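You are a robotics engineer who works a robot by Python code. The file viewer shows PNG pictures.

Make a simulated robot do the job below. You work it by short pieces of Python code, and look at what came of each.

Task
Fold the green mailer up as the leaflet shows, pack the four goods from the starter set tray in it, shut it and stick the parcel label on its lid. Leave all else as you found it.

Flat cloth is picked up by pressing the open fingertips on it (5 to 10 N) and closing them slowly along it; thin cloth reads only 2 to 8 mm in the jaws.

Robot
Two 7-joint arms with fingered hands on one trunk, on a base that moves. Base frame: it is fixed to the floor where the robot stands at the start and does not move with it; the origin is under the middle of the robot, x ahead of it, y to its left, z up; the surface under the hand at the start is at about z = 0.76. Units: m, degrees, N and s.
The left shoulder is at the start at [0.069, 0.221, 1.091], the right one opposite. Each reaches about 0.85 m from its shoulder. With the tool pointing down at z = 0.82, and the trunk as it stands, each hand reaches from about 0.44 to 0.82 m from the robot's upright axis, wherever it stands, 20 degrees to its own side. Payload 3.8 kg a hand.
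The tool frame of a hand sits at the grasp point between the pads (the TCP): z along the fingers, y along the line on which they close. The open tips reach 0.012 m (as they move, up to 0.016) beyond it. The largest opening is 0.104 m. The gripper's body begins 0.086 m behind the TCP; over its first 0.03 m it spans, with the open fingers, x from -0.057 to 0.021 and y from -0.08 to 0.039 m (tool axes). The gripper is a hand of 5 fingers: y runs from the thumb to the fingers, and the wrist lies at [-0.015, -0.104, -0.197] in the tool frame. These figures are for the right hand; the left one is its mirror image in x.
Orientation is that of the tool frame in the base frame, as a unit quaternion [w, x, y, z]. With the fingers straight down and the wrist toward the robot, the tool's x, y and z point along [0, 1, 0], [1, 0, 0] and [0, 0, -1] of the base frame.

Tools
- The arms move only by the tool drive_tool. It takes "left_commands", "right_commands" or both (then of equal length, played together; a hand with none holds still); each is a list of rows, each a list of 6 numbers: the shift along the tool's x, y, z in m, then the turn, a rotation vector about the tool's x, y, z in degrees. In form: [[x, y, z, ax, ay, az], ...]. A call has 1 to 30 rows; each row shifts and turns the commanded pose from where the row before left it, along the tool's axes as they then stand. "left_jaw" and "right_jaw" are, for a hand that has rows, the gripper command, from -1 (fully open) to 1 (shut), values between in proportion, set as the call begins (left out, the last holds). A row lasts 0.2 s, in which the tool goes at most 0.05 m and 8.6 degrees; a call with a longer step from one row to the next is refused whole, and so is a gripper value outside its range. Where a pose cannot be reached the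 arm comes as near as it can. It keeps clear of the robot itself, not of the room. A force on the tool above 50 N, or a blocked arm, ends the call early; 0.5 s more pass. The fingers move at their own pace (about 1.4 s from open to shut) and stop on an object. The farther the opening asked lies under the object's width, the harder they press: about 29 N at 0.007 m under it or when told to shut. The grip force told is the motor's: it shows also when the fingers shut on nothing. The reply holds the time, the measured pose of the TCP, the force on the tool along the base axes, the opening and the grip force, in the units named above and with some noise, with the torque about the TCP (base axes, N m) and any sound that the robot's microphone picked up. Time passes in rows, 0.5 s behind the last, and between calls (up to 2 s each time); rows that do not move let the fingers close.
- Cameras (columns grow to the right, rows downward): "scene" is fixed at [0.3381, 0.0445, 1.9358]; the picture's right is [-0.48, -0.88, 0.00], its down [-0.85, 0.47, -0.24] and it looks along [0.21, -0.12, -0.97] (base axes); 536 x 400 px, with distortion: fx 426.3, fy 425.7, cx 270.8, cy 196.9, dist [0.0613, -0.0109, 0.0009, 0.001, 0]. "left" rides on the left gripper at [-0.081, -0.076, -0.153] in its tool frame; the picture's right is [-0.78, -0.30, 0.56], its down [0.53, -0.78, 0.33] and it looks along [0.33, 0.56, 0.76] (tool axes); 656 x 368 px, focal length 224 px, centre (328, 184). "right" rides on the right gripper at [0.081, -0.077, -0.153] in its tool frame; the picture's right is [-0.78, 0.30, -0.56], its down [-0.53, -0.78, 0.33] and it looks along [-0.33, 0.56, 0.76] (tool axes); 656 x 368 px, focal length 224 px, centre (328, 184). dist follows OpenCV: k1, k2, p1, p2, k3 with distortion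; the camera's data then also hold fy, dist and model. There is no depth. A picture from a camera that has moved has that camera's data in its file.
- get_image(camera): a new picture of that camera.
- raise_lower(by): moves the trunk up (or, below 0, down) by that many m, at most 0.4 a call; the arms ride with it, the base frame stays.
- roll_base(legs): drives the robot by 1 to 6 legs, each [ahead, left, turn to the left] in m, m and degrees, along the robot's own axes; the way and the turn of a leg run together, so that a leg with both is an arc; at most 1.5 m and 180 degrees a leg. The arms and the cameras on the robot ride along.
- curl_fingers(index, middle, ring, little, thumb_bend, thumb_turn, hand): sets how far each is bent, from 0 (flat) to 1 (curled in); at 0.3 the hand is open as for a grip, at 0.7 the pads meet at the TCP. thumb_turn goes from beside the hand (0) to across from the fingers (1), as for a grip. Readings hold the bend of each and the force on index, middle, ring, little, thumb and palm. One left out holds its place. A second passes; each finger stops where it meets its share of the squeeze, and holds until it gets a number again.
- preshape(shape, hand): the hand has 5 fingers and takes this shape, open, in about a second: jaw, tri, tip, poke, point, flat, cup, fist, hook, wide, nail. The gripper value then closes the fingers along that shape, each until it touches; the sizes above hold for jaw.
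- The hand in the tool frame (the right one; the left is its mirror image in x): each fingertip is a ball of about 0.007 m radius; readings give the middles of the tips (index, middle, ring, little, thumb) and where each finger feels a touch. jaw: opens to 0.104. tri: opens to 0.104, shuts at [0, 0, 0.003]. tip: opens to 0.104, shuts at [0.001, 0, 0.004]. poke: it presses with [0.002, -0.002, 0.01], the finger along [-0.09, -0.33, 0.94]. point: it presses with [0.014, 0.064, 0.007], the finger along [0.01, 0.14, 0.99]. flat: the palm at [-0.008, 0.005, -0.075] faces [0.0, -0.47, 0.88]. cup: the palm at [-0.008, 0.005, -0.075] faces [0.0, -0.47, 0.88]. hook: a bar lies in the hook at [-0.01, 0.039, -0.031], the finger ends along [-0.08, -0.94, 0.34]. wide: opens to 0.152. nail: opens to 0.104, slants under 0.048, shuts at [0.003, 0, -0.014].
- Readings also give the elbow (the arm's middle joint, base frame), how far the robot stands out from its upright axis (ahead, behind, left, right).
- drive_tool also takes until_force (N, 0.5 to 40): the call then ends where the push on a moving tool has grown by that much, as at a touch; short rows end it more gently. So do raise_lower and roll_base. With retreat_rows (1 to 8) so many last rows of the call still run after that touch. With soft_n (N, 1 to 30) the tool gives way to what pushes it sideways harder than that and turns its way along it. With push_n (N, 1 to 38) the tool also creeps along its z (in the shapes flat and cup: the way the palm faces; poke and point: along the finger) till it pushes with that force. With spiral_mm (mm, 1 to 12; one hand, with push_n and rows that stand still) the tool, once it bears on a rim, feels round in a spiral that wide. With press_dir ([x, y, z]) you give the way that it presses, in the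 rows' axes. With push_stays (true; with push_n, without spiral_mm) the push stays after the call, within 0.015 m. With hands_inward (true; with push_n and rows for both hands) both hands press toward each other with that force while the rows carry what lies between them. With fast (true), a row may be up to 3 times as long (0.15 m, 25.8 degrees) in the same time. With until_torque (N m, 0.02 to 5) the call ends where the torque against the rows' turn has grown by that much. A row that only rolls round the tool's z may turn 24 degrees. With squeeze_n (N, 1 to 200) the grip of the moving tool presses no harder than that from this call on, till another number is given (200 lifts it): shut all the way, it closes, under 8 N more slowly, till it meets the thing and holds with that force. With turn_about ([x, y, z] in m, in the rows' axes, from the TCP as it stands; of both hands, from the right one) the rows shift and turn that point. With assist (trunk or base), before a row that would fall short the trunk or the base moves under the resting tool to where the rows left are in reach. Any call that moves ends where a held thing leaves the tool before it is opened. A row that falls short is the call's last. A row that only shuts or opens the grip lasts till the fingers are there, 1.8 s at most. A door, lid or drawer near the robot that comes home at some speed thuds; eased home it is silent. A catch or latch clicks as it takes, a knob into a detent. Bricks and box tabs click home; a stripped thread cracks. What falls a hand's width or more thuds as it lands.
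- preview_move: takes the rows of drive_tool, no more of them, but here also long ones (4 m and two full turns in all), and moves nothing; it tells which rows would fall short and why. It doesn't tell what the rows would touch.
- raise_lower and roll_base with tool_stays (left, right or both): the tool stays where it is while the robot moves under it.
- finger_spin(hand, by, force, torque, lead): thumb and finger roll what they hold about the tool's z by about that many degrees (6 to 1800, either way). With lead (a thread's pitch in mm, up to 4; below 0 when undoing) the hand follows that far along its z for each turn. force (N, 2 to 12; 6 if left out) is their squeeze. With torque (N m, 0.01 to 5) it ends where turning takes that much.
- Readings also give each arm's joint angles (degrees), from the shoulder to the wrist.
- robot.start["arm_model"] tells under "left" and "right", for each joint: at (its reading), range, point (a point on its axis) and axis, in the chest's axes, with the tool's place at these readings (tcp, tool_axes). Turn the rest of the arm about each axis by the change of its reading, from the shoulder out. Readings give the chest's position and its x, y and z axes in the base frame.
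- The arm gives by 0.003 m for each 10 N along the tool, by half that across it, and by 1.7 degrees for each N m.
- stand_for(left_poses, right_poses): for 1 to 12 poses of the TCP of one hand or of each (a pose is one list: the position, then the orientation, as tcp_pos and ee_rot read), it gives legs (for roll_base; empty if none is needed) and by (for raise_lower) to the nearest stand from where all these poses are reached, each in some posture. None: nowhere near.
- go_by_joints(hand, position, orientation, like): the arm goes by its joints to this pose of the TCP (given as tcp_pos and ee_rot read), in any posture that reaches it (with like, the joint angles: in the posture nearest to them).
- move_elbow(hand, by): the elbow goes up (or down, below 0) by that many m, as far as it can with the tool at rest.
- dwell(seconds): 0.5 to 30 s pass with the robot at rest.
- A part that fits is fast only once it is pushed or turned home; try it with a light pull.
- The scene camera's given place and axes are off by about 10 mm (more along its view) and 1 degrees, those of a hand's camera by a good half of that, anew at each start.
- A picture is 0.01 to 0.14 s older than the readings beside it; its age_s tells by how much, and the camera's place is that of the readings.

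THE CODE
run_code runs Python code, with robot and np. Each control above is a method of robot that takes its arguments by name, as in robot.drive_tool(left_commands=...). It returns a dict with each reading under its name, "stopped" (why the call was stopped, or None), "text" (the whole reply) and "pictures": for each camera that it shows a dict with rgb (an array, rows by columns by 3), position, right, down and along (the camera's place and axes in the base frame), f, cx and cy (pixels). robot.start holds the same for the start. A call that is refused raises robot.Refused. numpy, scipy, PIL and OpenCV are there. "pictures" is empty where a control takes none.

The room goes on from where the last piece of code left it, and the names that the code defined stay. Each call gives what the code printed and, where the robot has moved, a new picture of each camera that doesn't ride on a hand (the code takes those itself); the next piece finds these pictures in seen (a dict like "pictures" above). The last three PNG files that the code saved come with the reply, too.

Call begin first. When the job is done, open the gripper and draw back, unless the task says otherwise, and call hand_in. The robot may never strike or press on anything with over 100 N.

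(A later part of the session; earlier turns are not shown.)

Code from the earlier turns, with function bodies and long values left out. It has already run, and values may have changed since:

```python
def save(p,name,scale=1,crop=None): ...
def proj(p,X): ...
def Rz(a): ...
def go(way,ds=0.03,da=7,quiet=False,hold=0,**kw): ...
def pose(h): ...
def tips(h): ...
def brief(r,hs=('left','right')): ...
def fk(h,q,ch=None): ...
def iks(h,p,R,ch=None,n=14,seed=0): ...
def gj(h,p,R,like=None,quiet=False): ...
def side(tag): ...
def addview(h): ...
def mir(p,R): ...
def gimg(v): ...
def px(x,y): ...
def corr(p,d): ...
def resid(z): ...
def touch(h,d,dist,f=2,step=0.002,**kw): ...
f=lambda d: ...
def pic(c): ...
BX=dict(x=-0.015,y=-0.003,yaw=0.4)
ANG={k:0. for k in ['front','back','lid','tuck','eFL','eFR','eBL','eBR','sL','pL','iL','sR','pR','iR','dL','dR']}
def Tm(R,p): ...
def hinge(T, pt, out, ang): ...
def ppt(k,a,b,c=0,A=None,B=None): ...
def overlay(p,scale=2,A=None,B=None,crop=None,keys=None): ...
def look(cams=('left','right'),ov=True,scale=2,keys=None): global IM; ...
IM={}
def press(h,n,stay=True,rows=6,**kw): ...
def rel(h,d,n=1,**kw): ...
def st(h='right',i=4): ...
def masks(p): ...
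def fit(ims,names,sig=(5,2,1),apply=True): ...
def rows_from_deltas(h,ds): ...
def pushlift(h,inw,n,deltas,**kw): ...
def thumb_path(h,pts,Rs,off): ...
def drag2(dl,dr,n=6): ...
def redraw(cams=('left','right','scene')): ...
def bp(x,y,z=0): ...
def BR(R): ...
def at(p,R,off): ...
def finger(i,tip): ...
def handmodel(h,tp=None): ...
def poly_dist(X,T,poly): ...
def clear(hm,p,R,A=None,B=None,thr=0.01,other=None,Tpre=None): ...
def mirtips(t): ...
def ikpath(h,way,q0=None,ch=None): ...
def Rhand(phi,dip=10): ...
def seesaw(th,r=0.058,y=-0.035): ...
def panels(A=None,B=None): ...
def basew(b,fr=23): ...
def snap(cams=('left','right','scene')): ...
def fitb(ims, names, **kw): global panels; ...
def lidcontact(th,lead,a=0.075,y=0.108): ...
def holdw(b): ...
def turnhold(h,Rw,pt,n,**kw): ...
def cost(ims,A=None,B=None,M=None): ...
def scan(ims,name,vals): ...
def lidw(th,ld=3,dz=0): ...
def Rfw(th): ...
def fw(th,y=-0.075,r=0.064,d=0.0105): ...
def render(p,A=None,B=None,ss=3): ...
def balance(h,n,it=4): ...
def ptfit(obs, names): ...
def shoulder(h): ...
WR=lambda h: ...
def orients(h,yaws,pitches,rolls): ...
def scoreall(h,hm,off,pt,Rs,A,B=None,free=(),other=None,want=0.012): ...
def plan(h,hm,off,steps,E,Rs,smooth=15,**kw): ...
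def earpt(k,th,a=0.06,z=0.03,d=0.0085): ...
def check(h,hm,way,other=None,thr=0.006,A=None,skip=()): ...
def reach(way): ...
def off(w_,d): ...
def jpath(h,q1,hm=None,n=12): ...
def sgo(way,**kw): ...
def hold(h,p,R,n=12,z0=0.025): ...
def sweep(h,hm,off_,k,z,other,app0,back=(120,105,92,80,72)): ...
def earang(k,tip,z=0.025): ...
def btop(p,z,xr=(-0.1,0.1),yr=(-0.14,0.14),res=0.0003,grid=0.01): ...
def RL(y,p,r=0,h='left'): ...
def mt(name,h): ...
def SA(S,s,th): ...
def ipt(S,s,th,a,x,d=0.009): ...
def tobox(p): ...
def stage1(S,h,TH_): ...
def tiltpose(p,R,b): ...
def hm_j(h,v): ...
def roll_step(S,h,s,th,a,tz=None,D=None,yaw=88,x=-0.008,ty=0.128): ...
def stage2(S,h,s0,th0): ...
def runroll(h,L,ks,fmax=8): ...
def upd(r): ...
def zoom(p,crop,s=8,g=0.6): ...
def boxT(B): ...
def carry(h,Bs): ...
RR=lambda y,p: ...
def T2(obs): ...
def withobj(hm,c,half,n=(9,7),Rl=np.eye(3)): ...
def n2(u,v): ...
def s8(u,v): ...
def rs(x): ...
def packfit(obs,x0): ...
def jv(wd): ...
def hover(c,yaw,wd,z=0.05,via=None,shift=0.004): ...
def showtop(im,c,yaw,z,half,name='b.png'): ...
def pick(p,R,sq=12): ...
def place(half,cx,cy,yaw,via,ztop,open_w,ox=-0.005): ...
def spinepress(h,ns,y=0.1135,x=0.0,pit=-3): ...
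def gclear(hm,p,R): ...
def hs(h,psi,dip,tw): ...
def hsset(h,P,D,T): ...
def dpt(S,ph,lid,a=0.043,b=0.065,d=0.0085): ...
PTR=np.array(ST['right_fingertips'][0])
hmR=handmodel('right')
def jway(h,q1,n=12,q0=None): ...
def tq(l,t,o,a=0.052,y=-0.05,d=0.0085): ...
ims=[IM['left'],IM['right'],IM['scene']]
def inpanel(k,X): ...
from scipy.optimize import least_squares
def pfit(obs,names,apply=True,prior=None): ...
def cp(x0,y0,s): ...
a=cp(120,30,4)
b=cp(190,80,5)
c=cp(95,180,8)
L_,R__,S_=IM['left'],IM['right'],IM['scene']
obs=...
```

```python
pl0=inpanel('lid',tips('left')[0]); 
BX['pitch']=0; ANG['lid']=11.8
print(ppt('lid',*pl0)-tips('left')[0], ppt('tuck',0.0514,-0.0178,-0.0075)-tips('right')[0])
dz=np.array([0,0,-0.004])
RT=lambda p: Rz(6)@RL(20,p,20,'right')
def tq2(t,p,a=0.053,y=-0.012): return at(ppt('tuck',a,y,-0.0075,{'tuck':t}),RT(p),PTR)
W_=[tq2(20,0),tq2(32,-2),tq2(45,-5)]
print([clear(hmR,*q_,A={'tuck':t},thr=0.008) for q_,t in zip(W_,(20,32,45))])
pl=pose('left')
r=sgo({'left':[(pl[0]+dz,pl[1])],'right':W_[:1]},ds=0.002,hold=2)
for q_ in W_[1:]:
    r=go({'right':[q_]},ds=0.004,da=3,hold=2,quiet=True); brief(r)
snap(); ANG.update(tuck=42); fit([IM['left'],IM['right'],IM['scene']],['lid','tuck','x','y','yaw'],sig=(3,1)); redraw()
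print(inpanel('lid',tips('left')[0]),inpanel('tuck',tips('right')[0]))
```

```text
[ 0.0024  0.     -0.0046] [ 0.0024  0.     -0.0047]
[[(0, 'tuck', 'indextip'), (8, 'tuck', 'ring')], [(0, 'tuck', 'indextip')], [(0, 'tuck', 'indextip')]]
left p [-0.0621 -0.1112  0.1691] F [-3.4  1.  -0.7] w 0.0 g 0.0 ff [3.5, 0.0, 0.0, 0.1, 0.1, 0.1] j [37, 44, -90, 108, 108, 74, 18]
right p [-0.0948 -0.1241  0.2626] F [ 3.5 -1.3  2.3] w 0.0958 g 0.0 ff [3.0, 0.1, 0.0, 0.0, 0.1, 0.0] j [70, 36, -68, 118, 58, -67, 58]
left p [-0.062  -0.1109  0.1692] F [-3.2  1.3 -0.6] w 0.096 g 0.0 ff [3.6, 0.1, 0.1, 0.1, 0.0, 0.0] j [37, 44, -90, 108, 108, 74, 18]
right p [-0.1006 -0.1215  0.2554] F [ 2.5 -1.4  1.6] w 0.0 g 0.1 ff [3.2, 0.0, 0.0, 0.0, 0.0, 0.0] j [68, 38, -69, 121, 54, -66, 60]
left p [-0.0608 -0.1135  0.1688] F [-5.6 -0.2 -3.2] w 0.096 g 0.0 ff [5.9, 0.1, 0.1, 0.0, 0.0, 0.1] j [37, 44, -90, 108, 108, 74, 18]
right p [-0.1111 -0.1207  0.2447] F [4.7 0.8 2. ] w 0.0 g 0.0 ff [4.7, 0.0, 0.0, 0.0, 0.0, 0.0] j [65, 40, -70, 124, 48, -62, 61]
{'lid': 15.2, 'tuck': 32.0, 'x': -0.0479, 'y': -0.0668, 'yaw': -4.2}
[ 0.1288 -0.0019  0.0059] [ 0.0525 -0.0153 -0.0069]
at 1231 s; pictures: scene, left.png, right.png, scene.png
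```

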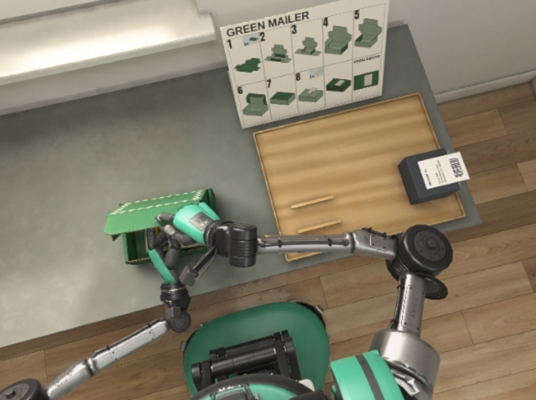

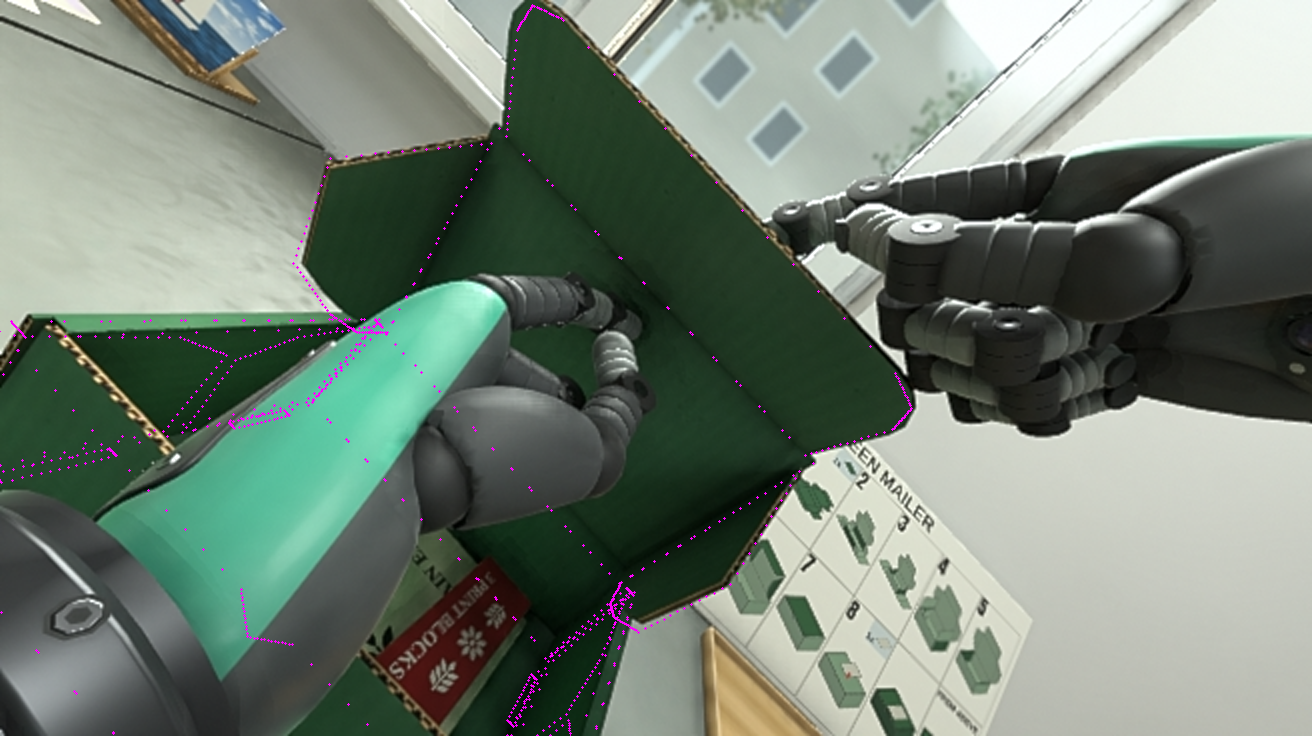

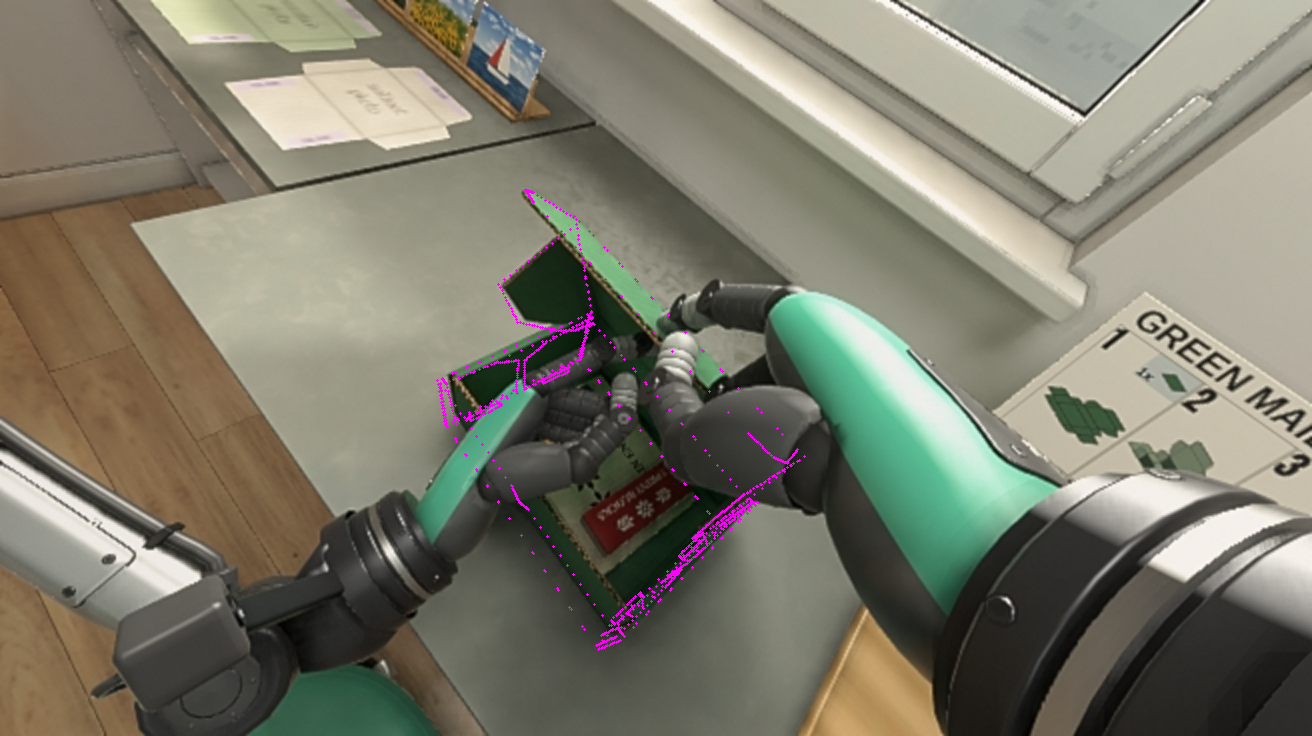

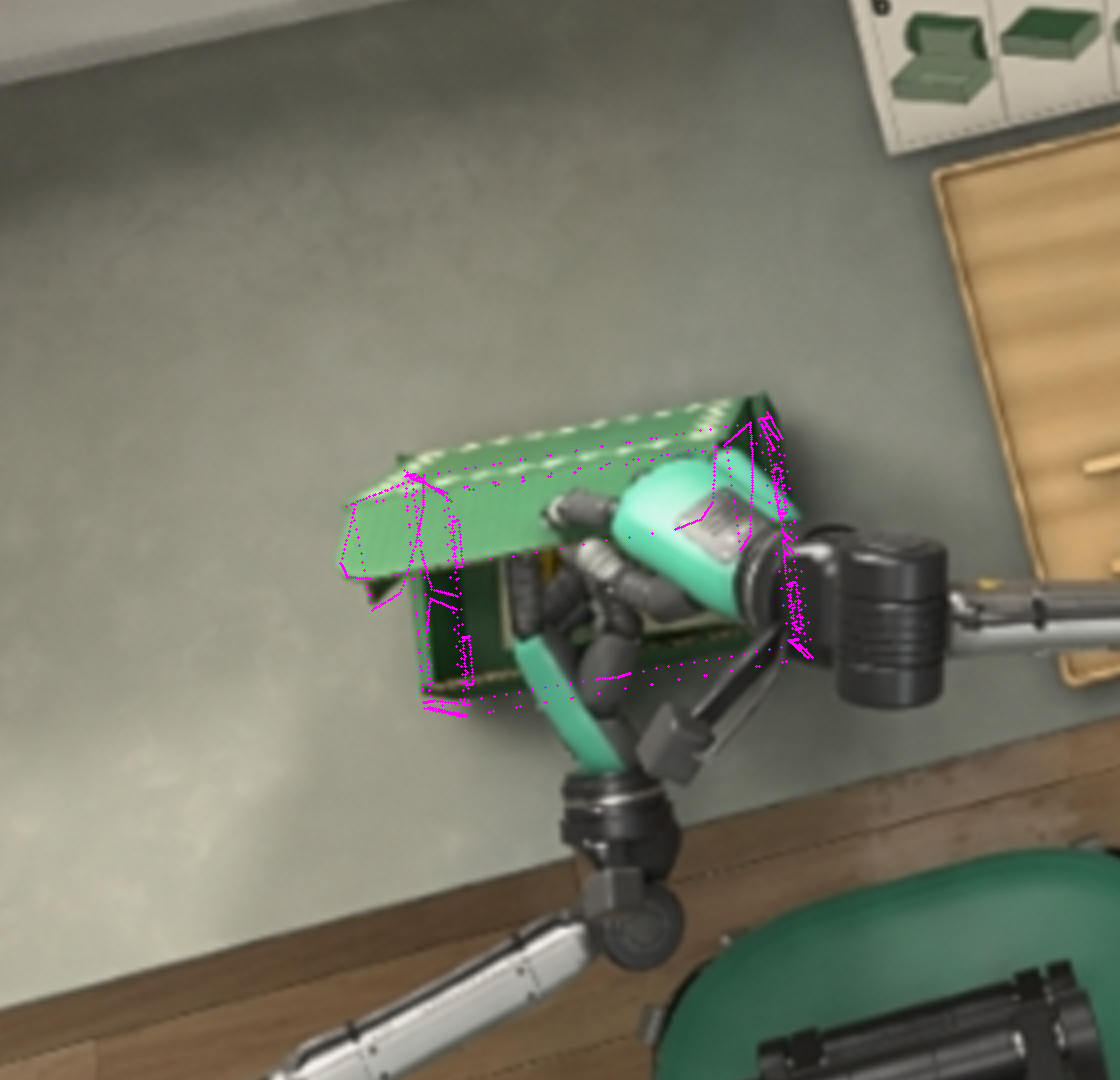

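```python
RT=lambda p: Rz(7)@Rz(-BX['yaw'])@RL(20,p,20,'right')
def tq2(t,p,a=0.053,y=-0.006): return at(ppt('tuck',a,y,-0.007,{'tuck':t}),RT(p),PTR)
TT_=(45,58,70)
W_=[tq2(45,-8,y=-0.011),tq2(58,-12),tq2(70,-15)]
hmL=handmodel('left'); othS=(hmL,*pose('left'))
print([clear(hmR,*q_,A={'tuck':t},thr=0.008,other=othS) for q_,t in zip(W_,TT_)]); print(clear(hmL,*pose('left'),A={'tuck':70},thr=0.012), ikpath('right',W_))
assert reach({'right':W_})
for q_ in W_[:2]:
    r=go({'right':[q_]},ds=0.004,da=3,hold=2,quiet=True); brief(r)
snap(); ANG.update(tuck=55); redraw()
```

```text
[[(-1, 'tuck', 'indextip')], [(-1, 'tuck', 'indextip'), (31, 'other:thumbtip', 'indextip')], [(-1, 'tuck', 'indextip'), (22, 'other:thumbtip', 'indextip')]]
[(-2, 'lid', 'indextip'), (10, 'lid', 'index')] [([62, 40, -70, 126, 42, -61, 63], np.float64(0.0), 18, [-0.28, -0.56, 0.34]), ([56, 40, -70, 127, 33, -58, 63], np.float64(0.0), 17, [-0.29, -0.56, 0.32]), ([50, 40, -68, 128, 27, -56, 62], np.float64(0.0), 16, [-0.31, -0.56, 0.3])]
left p [-0.0608 -0.1135  0.1688] F [-4.5 -0.1 -2.6] w 0.0001 g 0.0 ff [5.7, 0.0, 0.1, 0.1, 0.0, 0.0] j [37, 44, -90, 108, 108, 74, 18]
right p [-0.1173 -0.1165  0.2348] F [ 4.6 -0.1  3.2] w 0.0961 g 0.1 ff [4.7, 0.1, 0.1, 0.0, 0.0, 0.0] j [63, 40, -71, 126, 42, -61, 63]
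left p [-0.0609 -0.1109  0.1698] F [-2.8  1.  -2. ] w 0.0001 g 0.1 ff [3.6, 0.0, 0.0, 0.1, 0.0, 0.0] j [37, 44, -90, 108, 108, 74, 18]
right p [-0.1234 -0.1111  0.2184] F [ 3.4 -2.5  4.4] w 0.0002 g 0.1 ff [4.2, 0.1, 0.0, 0.1, 0.0, 0.0] j [58, 41, -73, 128, 33, -57, 65]
at 1235 s; pictures: scene, left.png, right.png, scene.png
```

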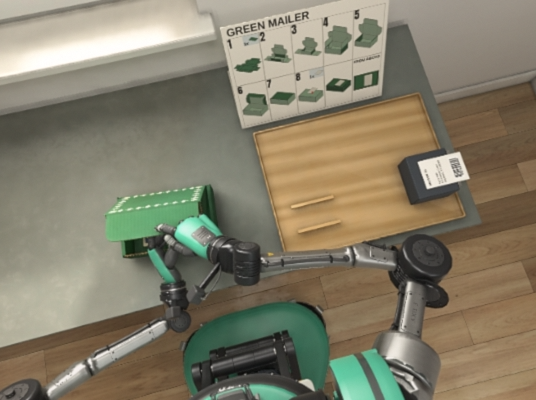

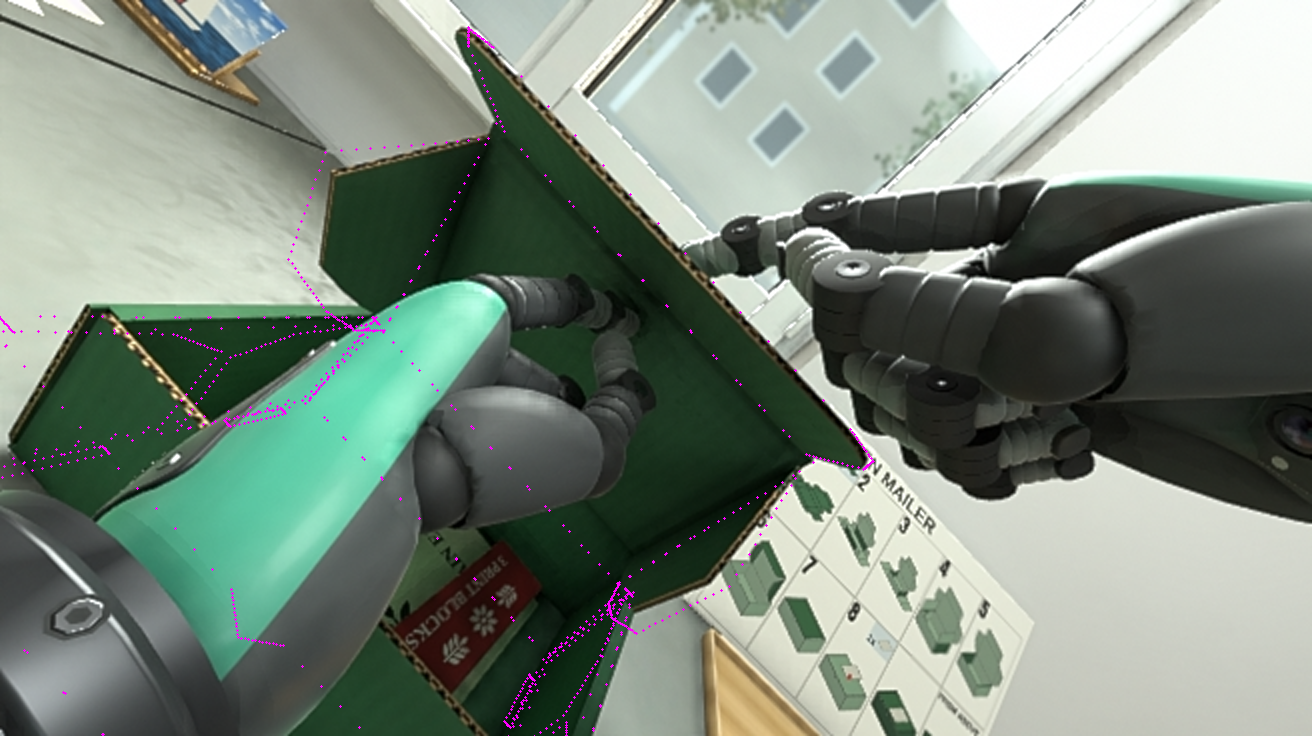

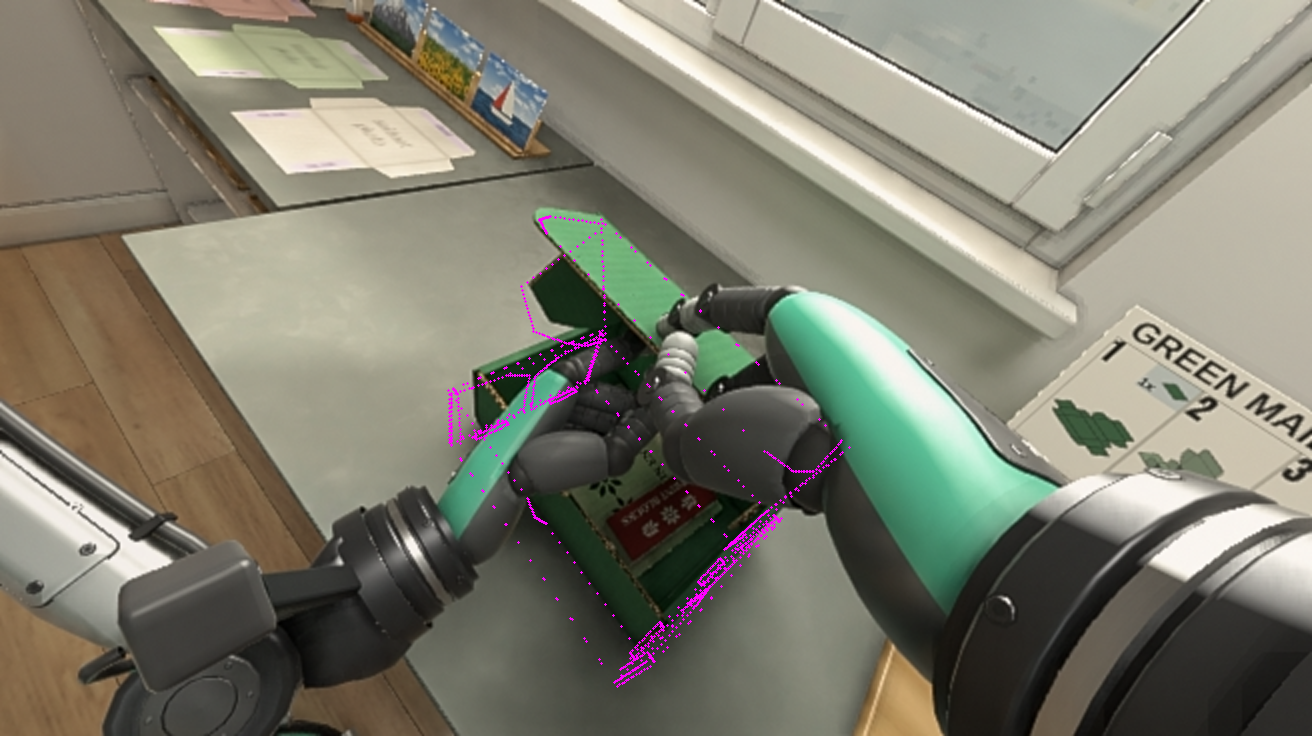

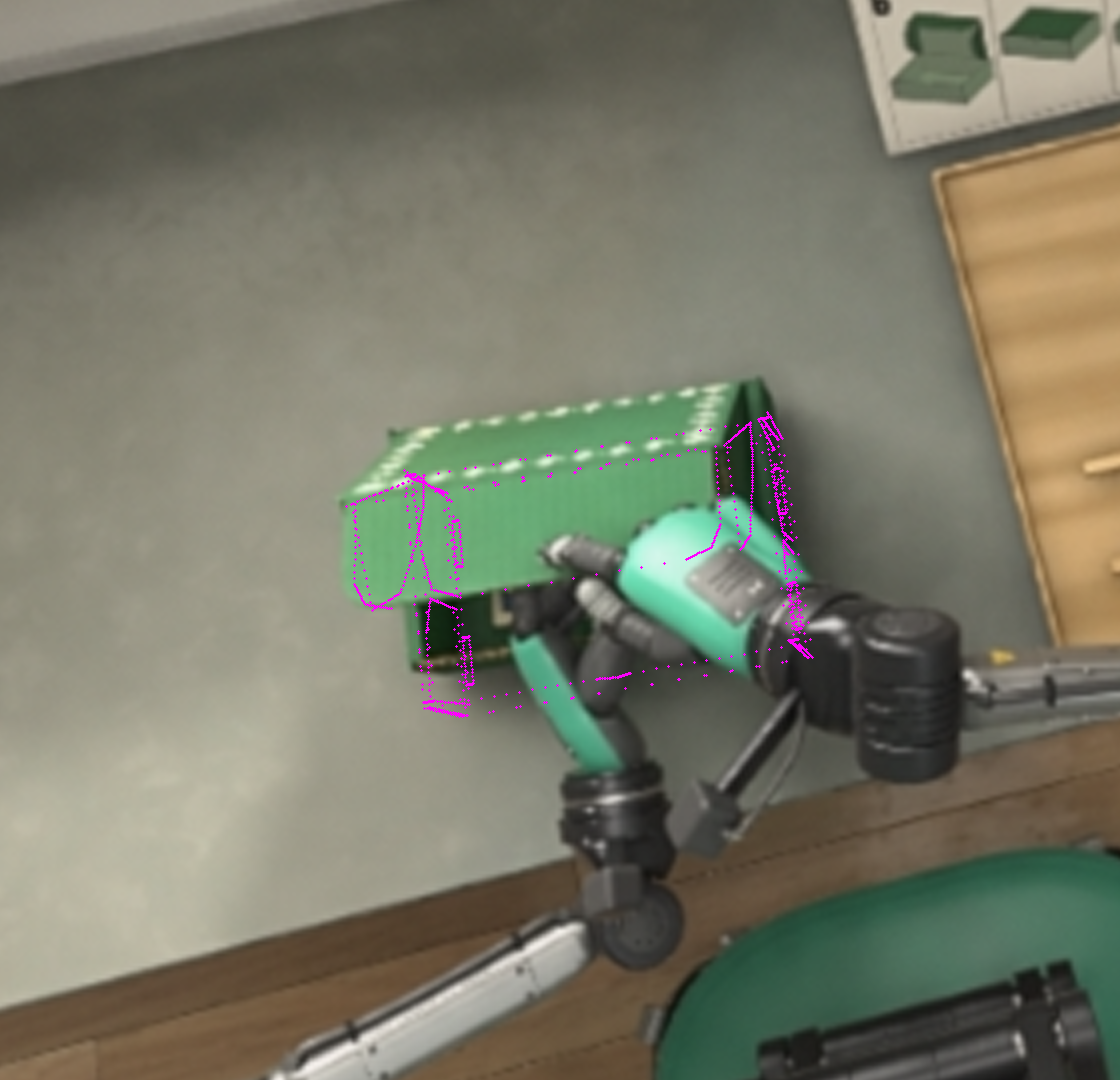

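```python
a=cp(0,0,2); c=cp(20,90,4); L_,R__,S_=IM['left'],IM['right'],IM['scene']
obs=[(L_,a(331,173),'dL',.065,-.119),(L_,a(321,263),'dL',.065,-.065),(L_,a(708,582),'dR',.065,.119),(L_,a(812,458),'lid',.149,-.106),(L_,a(88,305),'sL',.0755,.077),(L_,a(9,445),'base',-.077,.118),(L_,a(463,30),'tuck',.066,.088),(L_,a(866,462),'tuck',.066,-.088),
(R__,a(527,288),'dL',.065,-.119),(R__,a(545,322),'dL',.065,-.065),(R__,a(474,371),'sL',.0755,.077),
(S_,c(339,500),'lid',.149,.106),(S_,c(722,443),'lid',.149,-.106),(S_,c(389,431),'sL',.0755,-.077),(S_,c(762,377),'sR',.0755,.077),(S_,c(412,668),'sL',.0755,.077)]
pfit(obs,['x','y','yaw','lid','tuck','back','dL','dR','pitch'])
redraw()
print(inpanel('lid',tips('left')[0]),inpanel('tuck',tips('right')[0]))
```

```text
{'x': -0.0193, 'y': -0.0662, 'yaw': -5.2, 'lid': 21.7, 'tuck': 47.9, 'back': 92.9, 'dL': 82.9, 'dR': 93.7, 'pitch': 4.6}
[2.  1.5 0.3 0.4 1.1 0.3 0.3 5.9 2.  4.8 3.3 1.5 2.2 1.  1.4 0.9]
[ 0.1288 -0.0002  0.0082] [ 0.0533 -0.0106 -0.0058]
at 1235 s; pictures: left.png, right.png, scene.png
```

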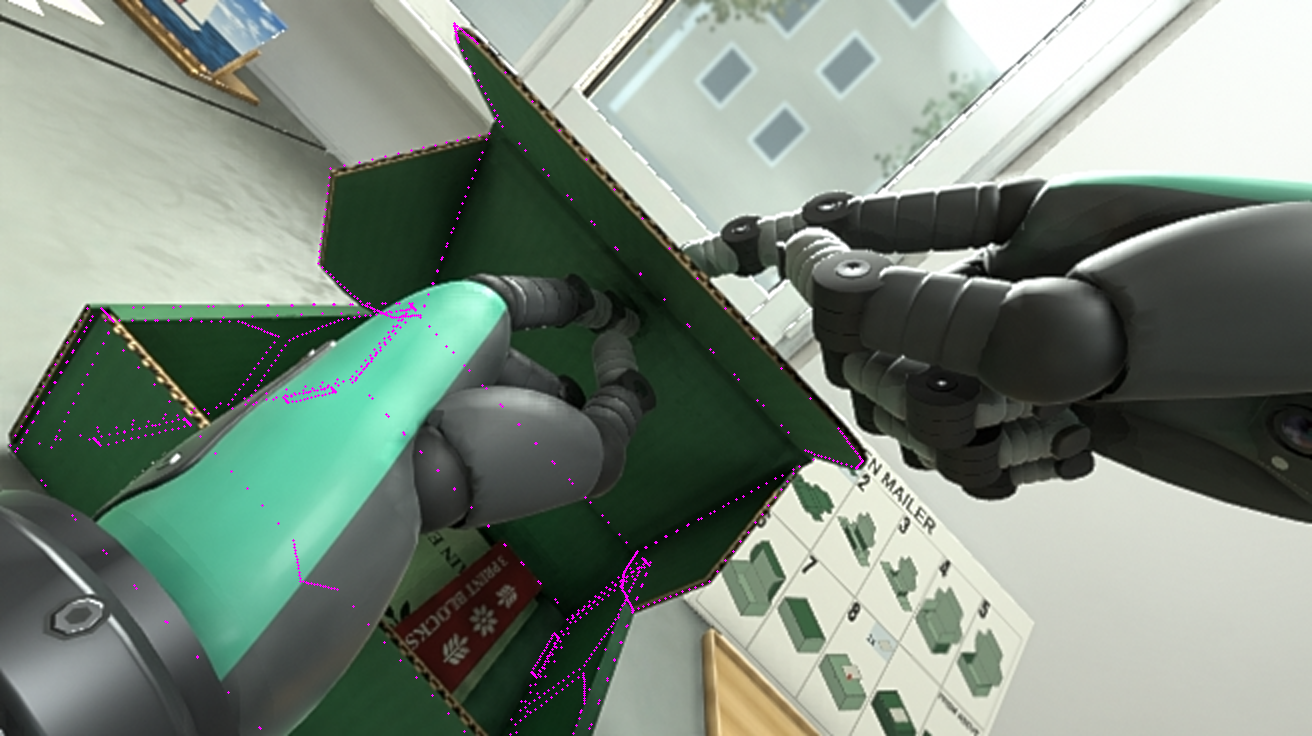

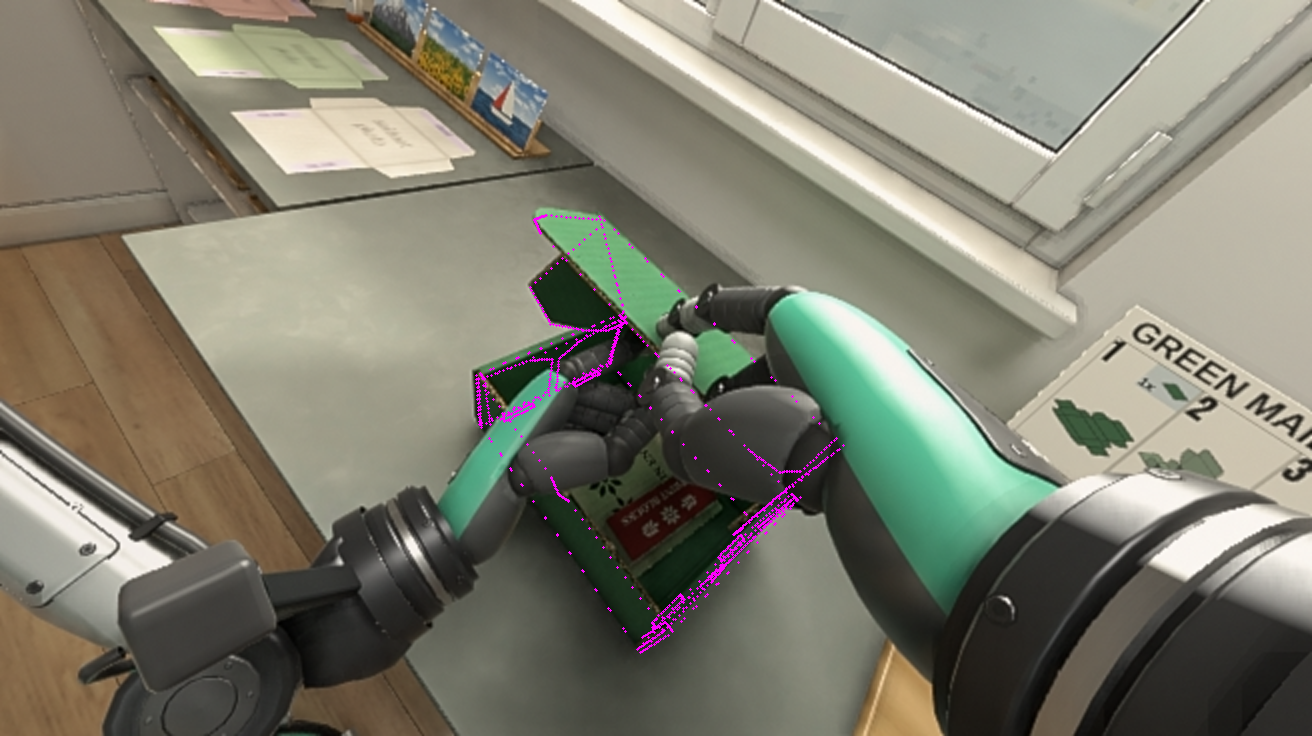

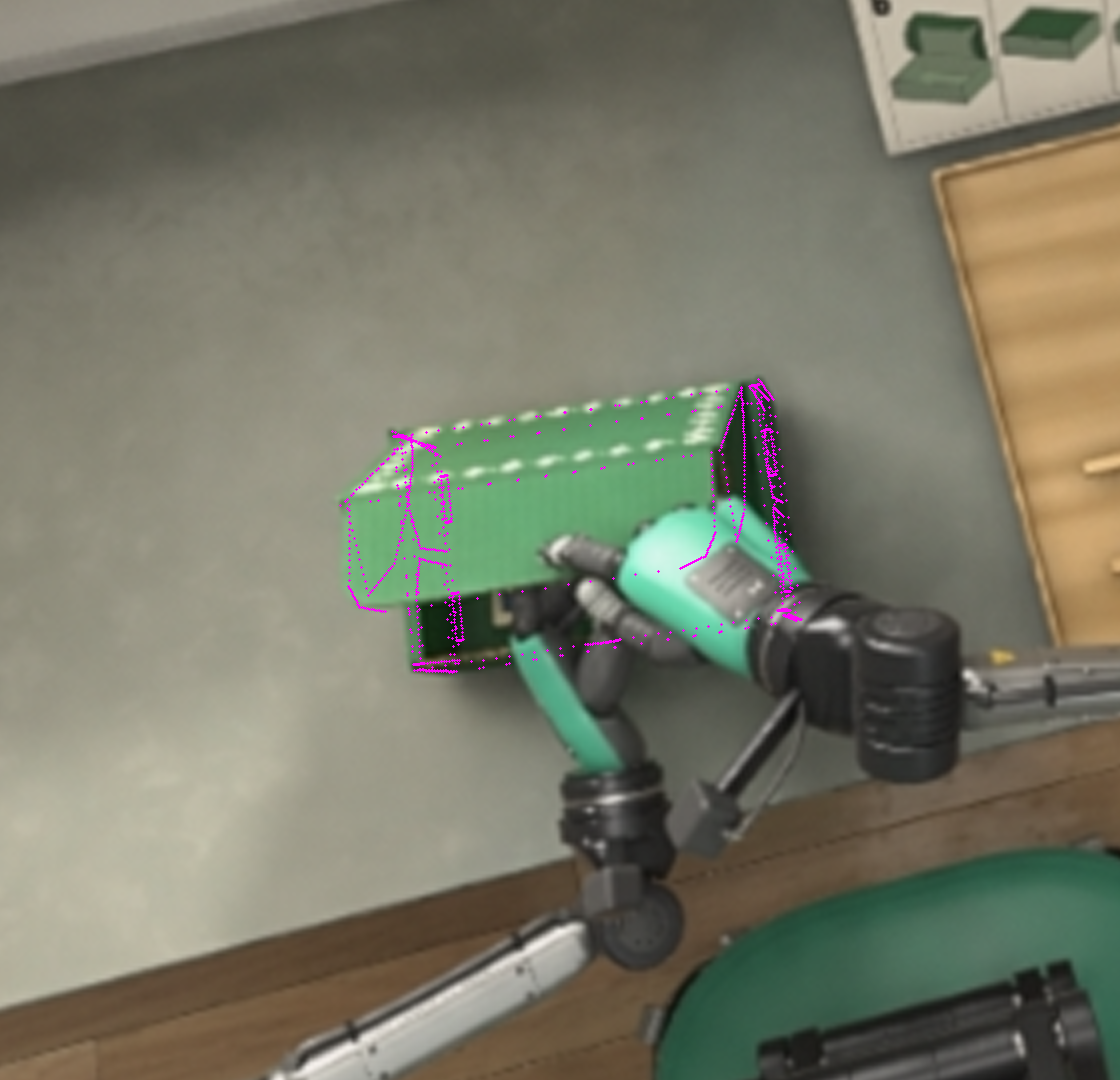

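```python
hmL=handmodel('left')
for t in (60,68,75,80): print(t,clear(hmL,*pose('left'),A={'tuck':t},thr=0.012))
RT=lambda p: Rz(7)@Rz(-BX['yaw'])@RL(20,p,20,'right')
dz=np.array([0.002,0,-0.004])
def tq2(t,p,a=0.053,y=-0.007): return at(ppt('tuck',a,y,-0.006,{'tuck':t})+dz,RT(p),PTR)
W_=[tq2(56,-15),tq2(65,-18),tq2(73,-20)]
print(ikpath('right',W_))
pl=pose('left')
r=sgo({'left':[(pl[0]+dz,pl[1])],'right':W_[:1]},ds=0.003,hold=2)
for q_ in W_[1:]:
    r=go({'right':[q_]},ds=0.003,da=3,hold=2,quiet=True); brief(r)
snap(); ANG.update(tuck=72); BX['pitch']=3; redraw()
```

```text
60 [(0, 'lid', 'indextip')]
68 [(0, 'lid', 'indextip')]
75 [(0, 'lid', 'indextip'), (6, 'tuck', 'thumb'), (6, 'tuck', 'thumbtip'), (8, 'tuck', 'index'), (12, 'tuck', 'indextip')]
80 [(0, 'lid', 'indextip'), (0, 'tuck', 'thumb'), (1, 'tuck', 'thumbtip'), (2, 'tuck', 'index'), (10, 'tuck', 'indextip')]
[([52, 40, -70, 127, 26, -55, 64], np.float64(0.0), 17, [-0.3, -0.56, 0.31]), ([46, 40, -68, 127, 20, -52, 62], np.float64(0.0), 17, [-0.32, -0.56, 0.29]), ([41, 39, -66, 127, 17, -50, 61], np.float64(0.0), 17, [-0.33, -0.56, 0.27])]
left p [-0.0581 -0.1122  0.1651] F [-2.7 -0.3 -2.1] w 0.096 g 0.1 ff [3.3, 0.1, 0.0, 0.0, 0.1, 0.1] j [37, 44, -90, 107, 108, 74, 18]
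right p [-0.1223 -0.1064  0.2055] F [ 1.7 -1.4  2.8] w 0.0002 g 0.1 ff [3.1, 0.0, 0.1, 0.0, 0.0, 0.0] j [56, 41, -75, 128, 26, -54, 68]
left p [-0.0584 -0.1122  0.1649] F [-2.2  0.3 -2.9] w 0.096 g 0.0 ff [4.2, 0.0, 0.0, 0.0, 0.0, 0.1] j [37, 44, -90, 107, 108, 74, 18]
right p [-0.1221 -0.1047  0.1928] F [3.  1.  3.6] w 0.0002 g 0.0 ff [3.6, 0.0, 0.1, 0.0, 0.1, 0.1] j [53, 41, -75, 128, 19, -51, 69]
left p [-0.0585 -0.112   0.165 ] F [-2.5  0.1 -2.2] w 0.0001 g 0.0 ff [3.0, 0.0, 0.1, 0.1, 0.0, 0.1] j [37, 44, -90, 107, 107, 74, 18]
right p [-0.1208 -0.105   0.1845] F [1.5 0.8 3.2] w 0.0002 g 0.0 ff [3.5, 0.0, 0.0, 0.0, 0.1, 0.0] j [51, 42, -75, 127, 15, -49, 70]
at 1239 s; pictures: scene, left.png, right.png, scene.png
```

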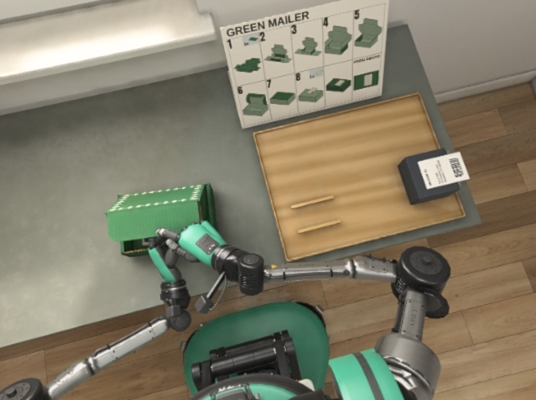

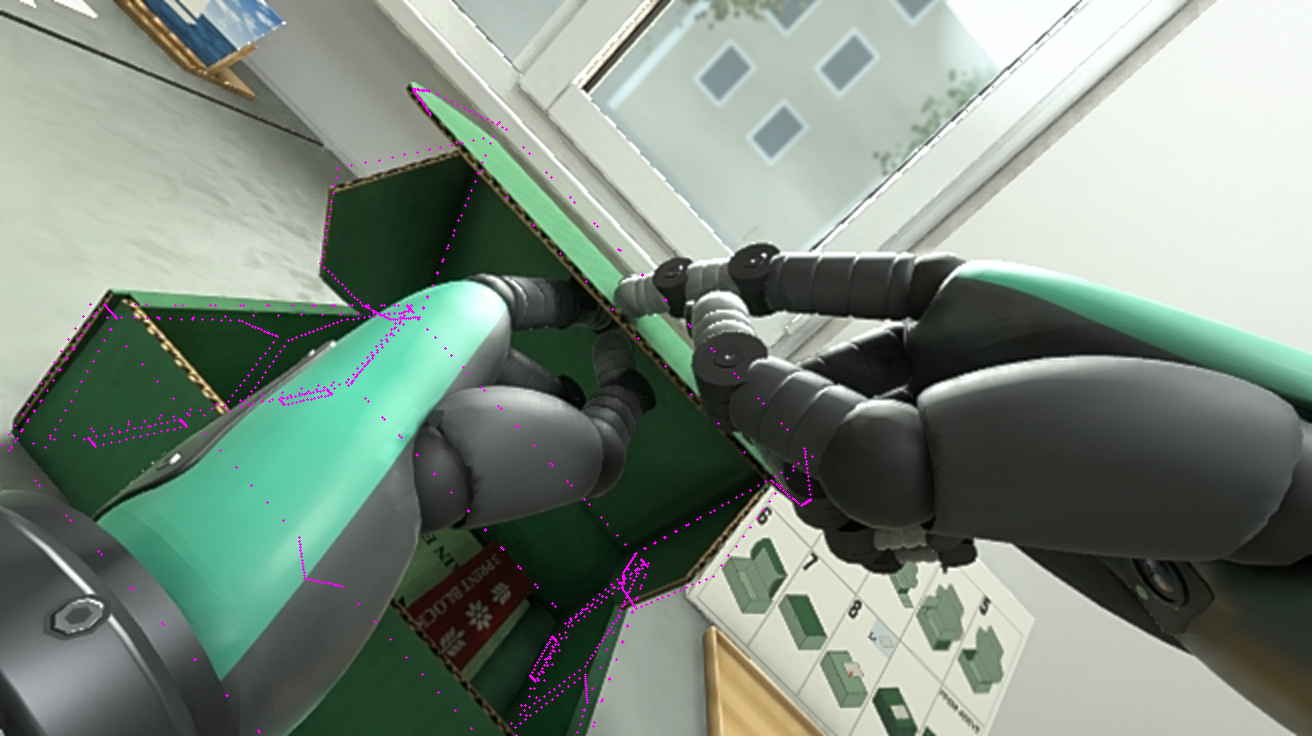

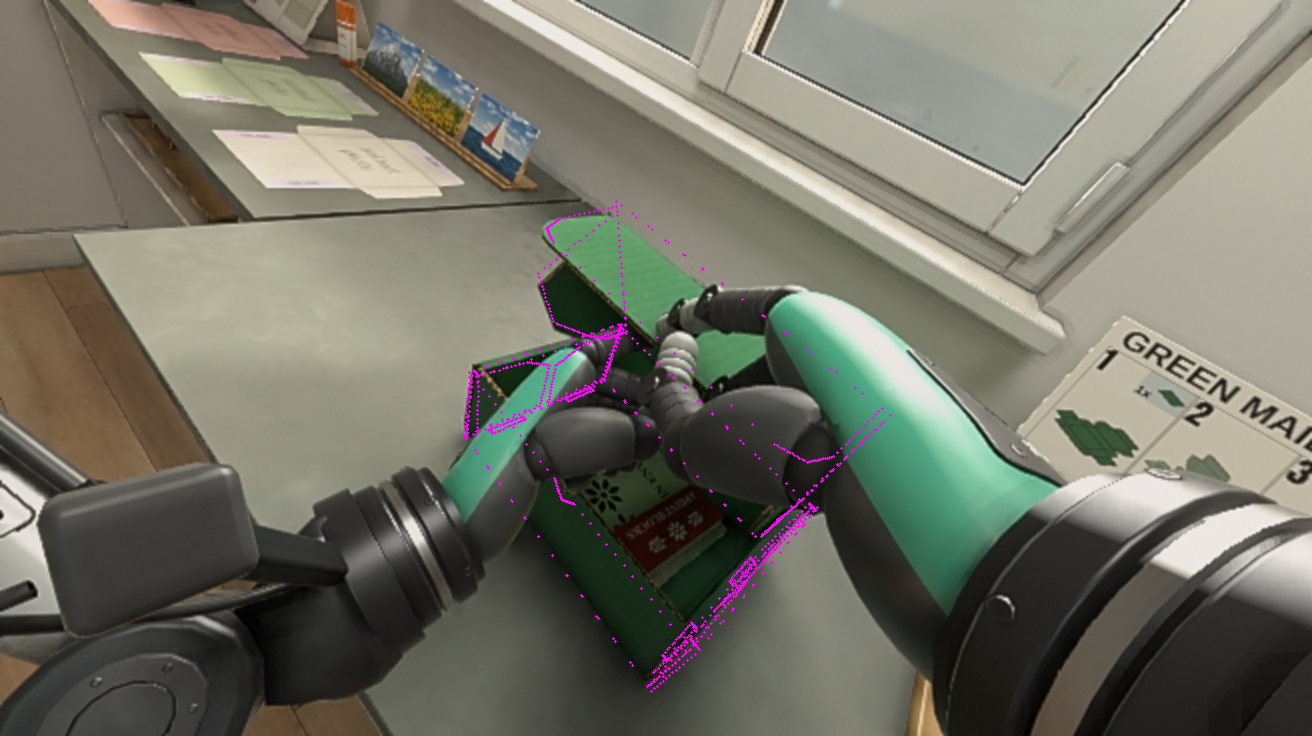

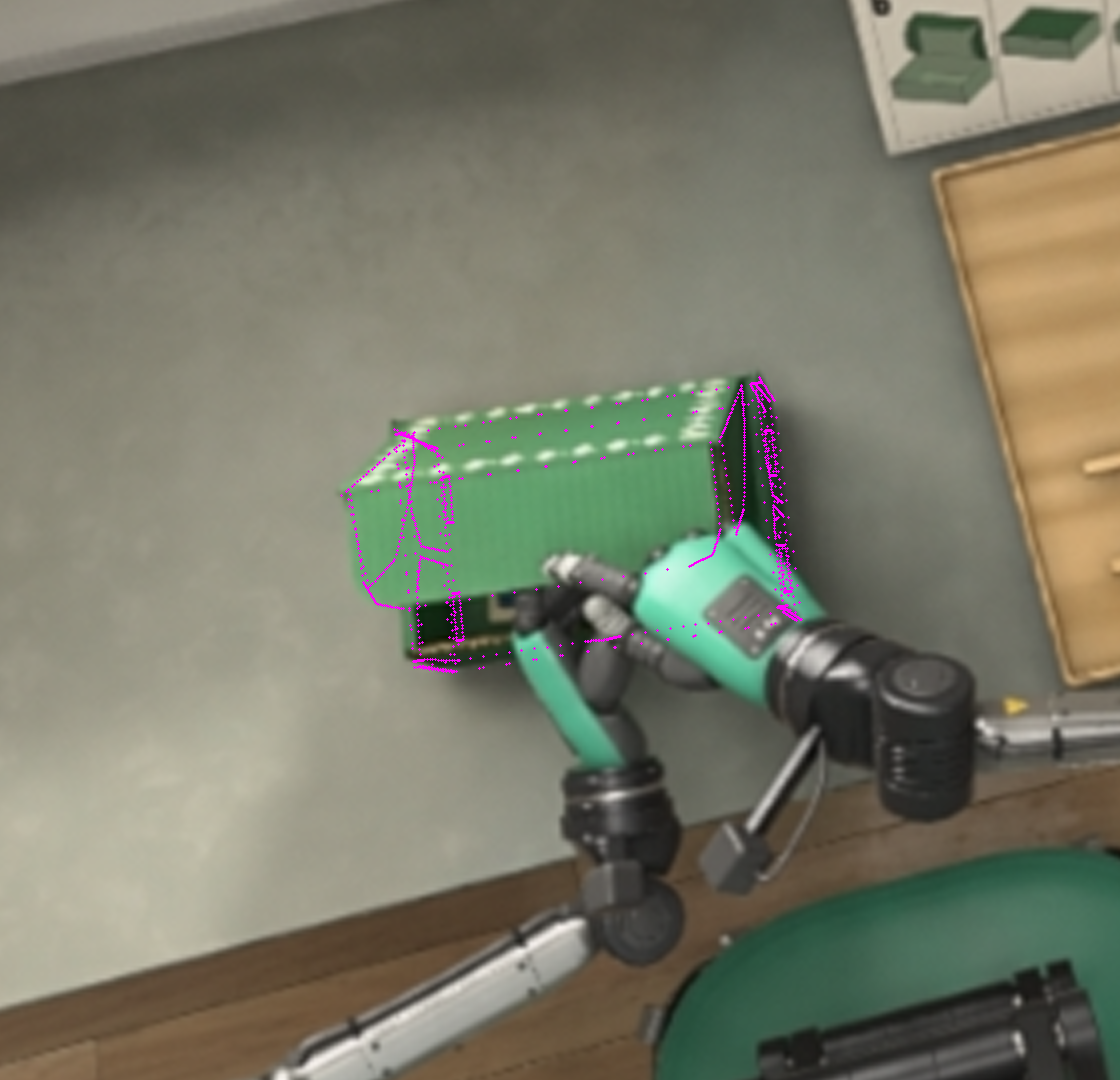

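```python
BX['pitch']=4.6
W_=[tq2(62,-18),tq2(50,-15),tq2(38,-12),tq2(26,-10)]
assert reach({'right':W_})
for q_ in W_:
    r=go({'right':[q_]},ds=0.003,da=3,hold=2,quiet=True); brief(r)
snap(); ANG.update(tuck=40,lid=18); BX['pitch']=0; redraw()
```

```text
left p [-0.0586 -0.112   0.1652] F [-1.   0.5 -0.5] w 0.0001 g 0.0 ff [1.6, 0.0, 0.0, 0.0, 0.0, 0.0] j [37, 44, -90, 107, 107, 74, 18]
right p [-0.1228 -0.1056  0.1936] F [0.8 0.4 1.3] w 0.0958 g 0.1 ff [1.8, 0.1, 0.0, 0.0, 0.0, 0.1] j [53, 41, -75, 128, 20, -51, 68]
left p [-0.0581 -0.1123  0.1652] F [-0.1  0.5  0.6] w 0.0958 g 0.1 ff [0.0, 0.0, 0.1, 0.0, 0.1, 0.0] j [37, 44, -90, 107, 107, 74, 18]
right p [-0.1222 -0.1042  0.2107] F [-0.2 -0.9  0.4] w 0.0001 g 0.1 ff [0.7, 0.0, 0.1, 0.0, 0.2, 0.0] j [56, 40, -74, 128, 28, -55, 67]
left p [-0.0582 -0.1124  0.1651] F [ 0.2 -1.   0.4] w 0.0958 g 0.0 ff [0.0, 0.0, 0.0, 0.1, 0.0, 0.1] j [37, 44, -90, 107, 107, 74, 18]
right p [-0.1158 -0.1083  0.2242] F [-0.3 -0.6  0.8] w 0.0961 g 0.0 ff [0.7, 0.1, 0.0, 0.0, 0.0, 0.0] j [61, 40, -73, 126, 35, -57, 66]
left p [-0.0581 -0.1123  0.1651] F [-0.3  0.5 -0.4] w 0.0958 g 0.2 ff [0.0, 0.1, 0.0, 0.1, 0.1, 0.1] j [37, 44, -90, 107, 107, 74, 18]
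right p [-0.1114 -0.1063  0.2357] F [ 0.1 -0.9  0.3] w 0.0 g 0.1 ff [0.3, 0.1, 0.0, 0.0, 0.0, 0.0] j [63, 39, -72, 125, 39, -59, 64]
at 1246 s; pictures: scene, left.png, right.png, scene.png
```

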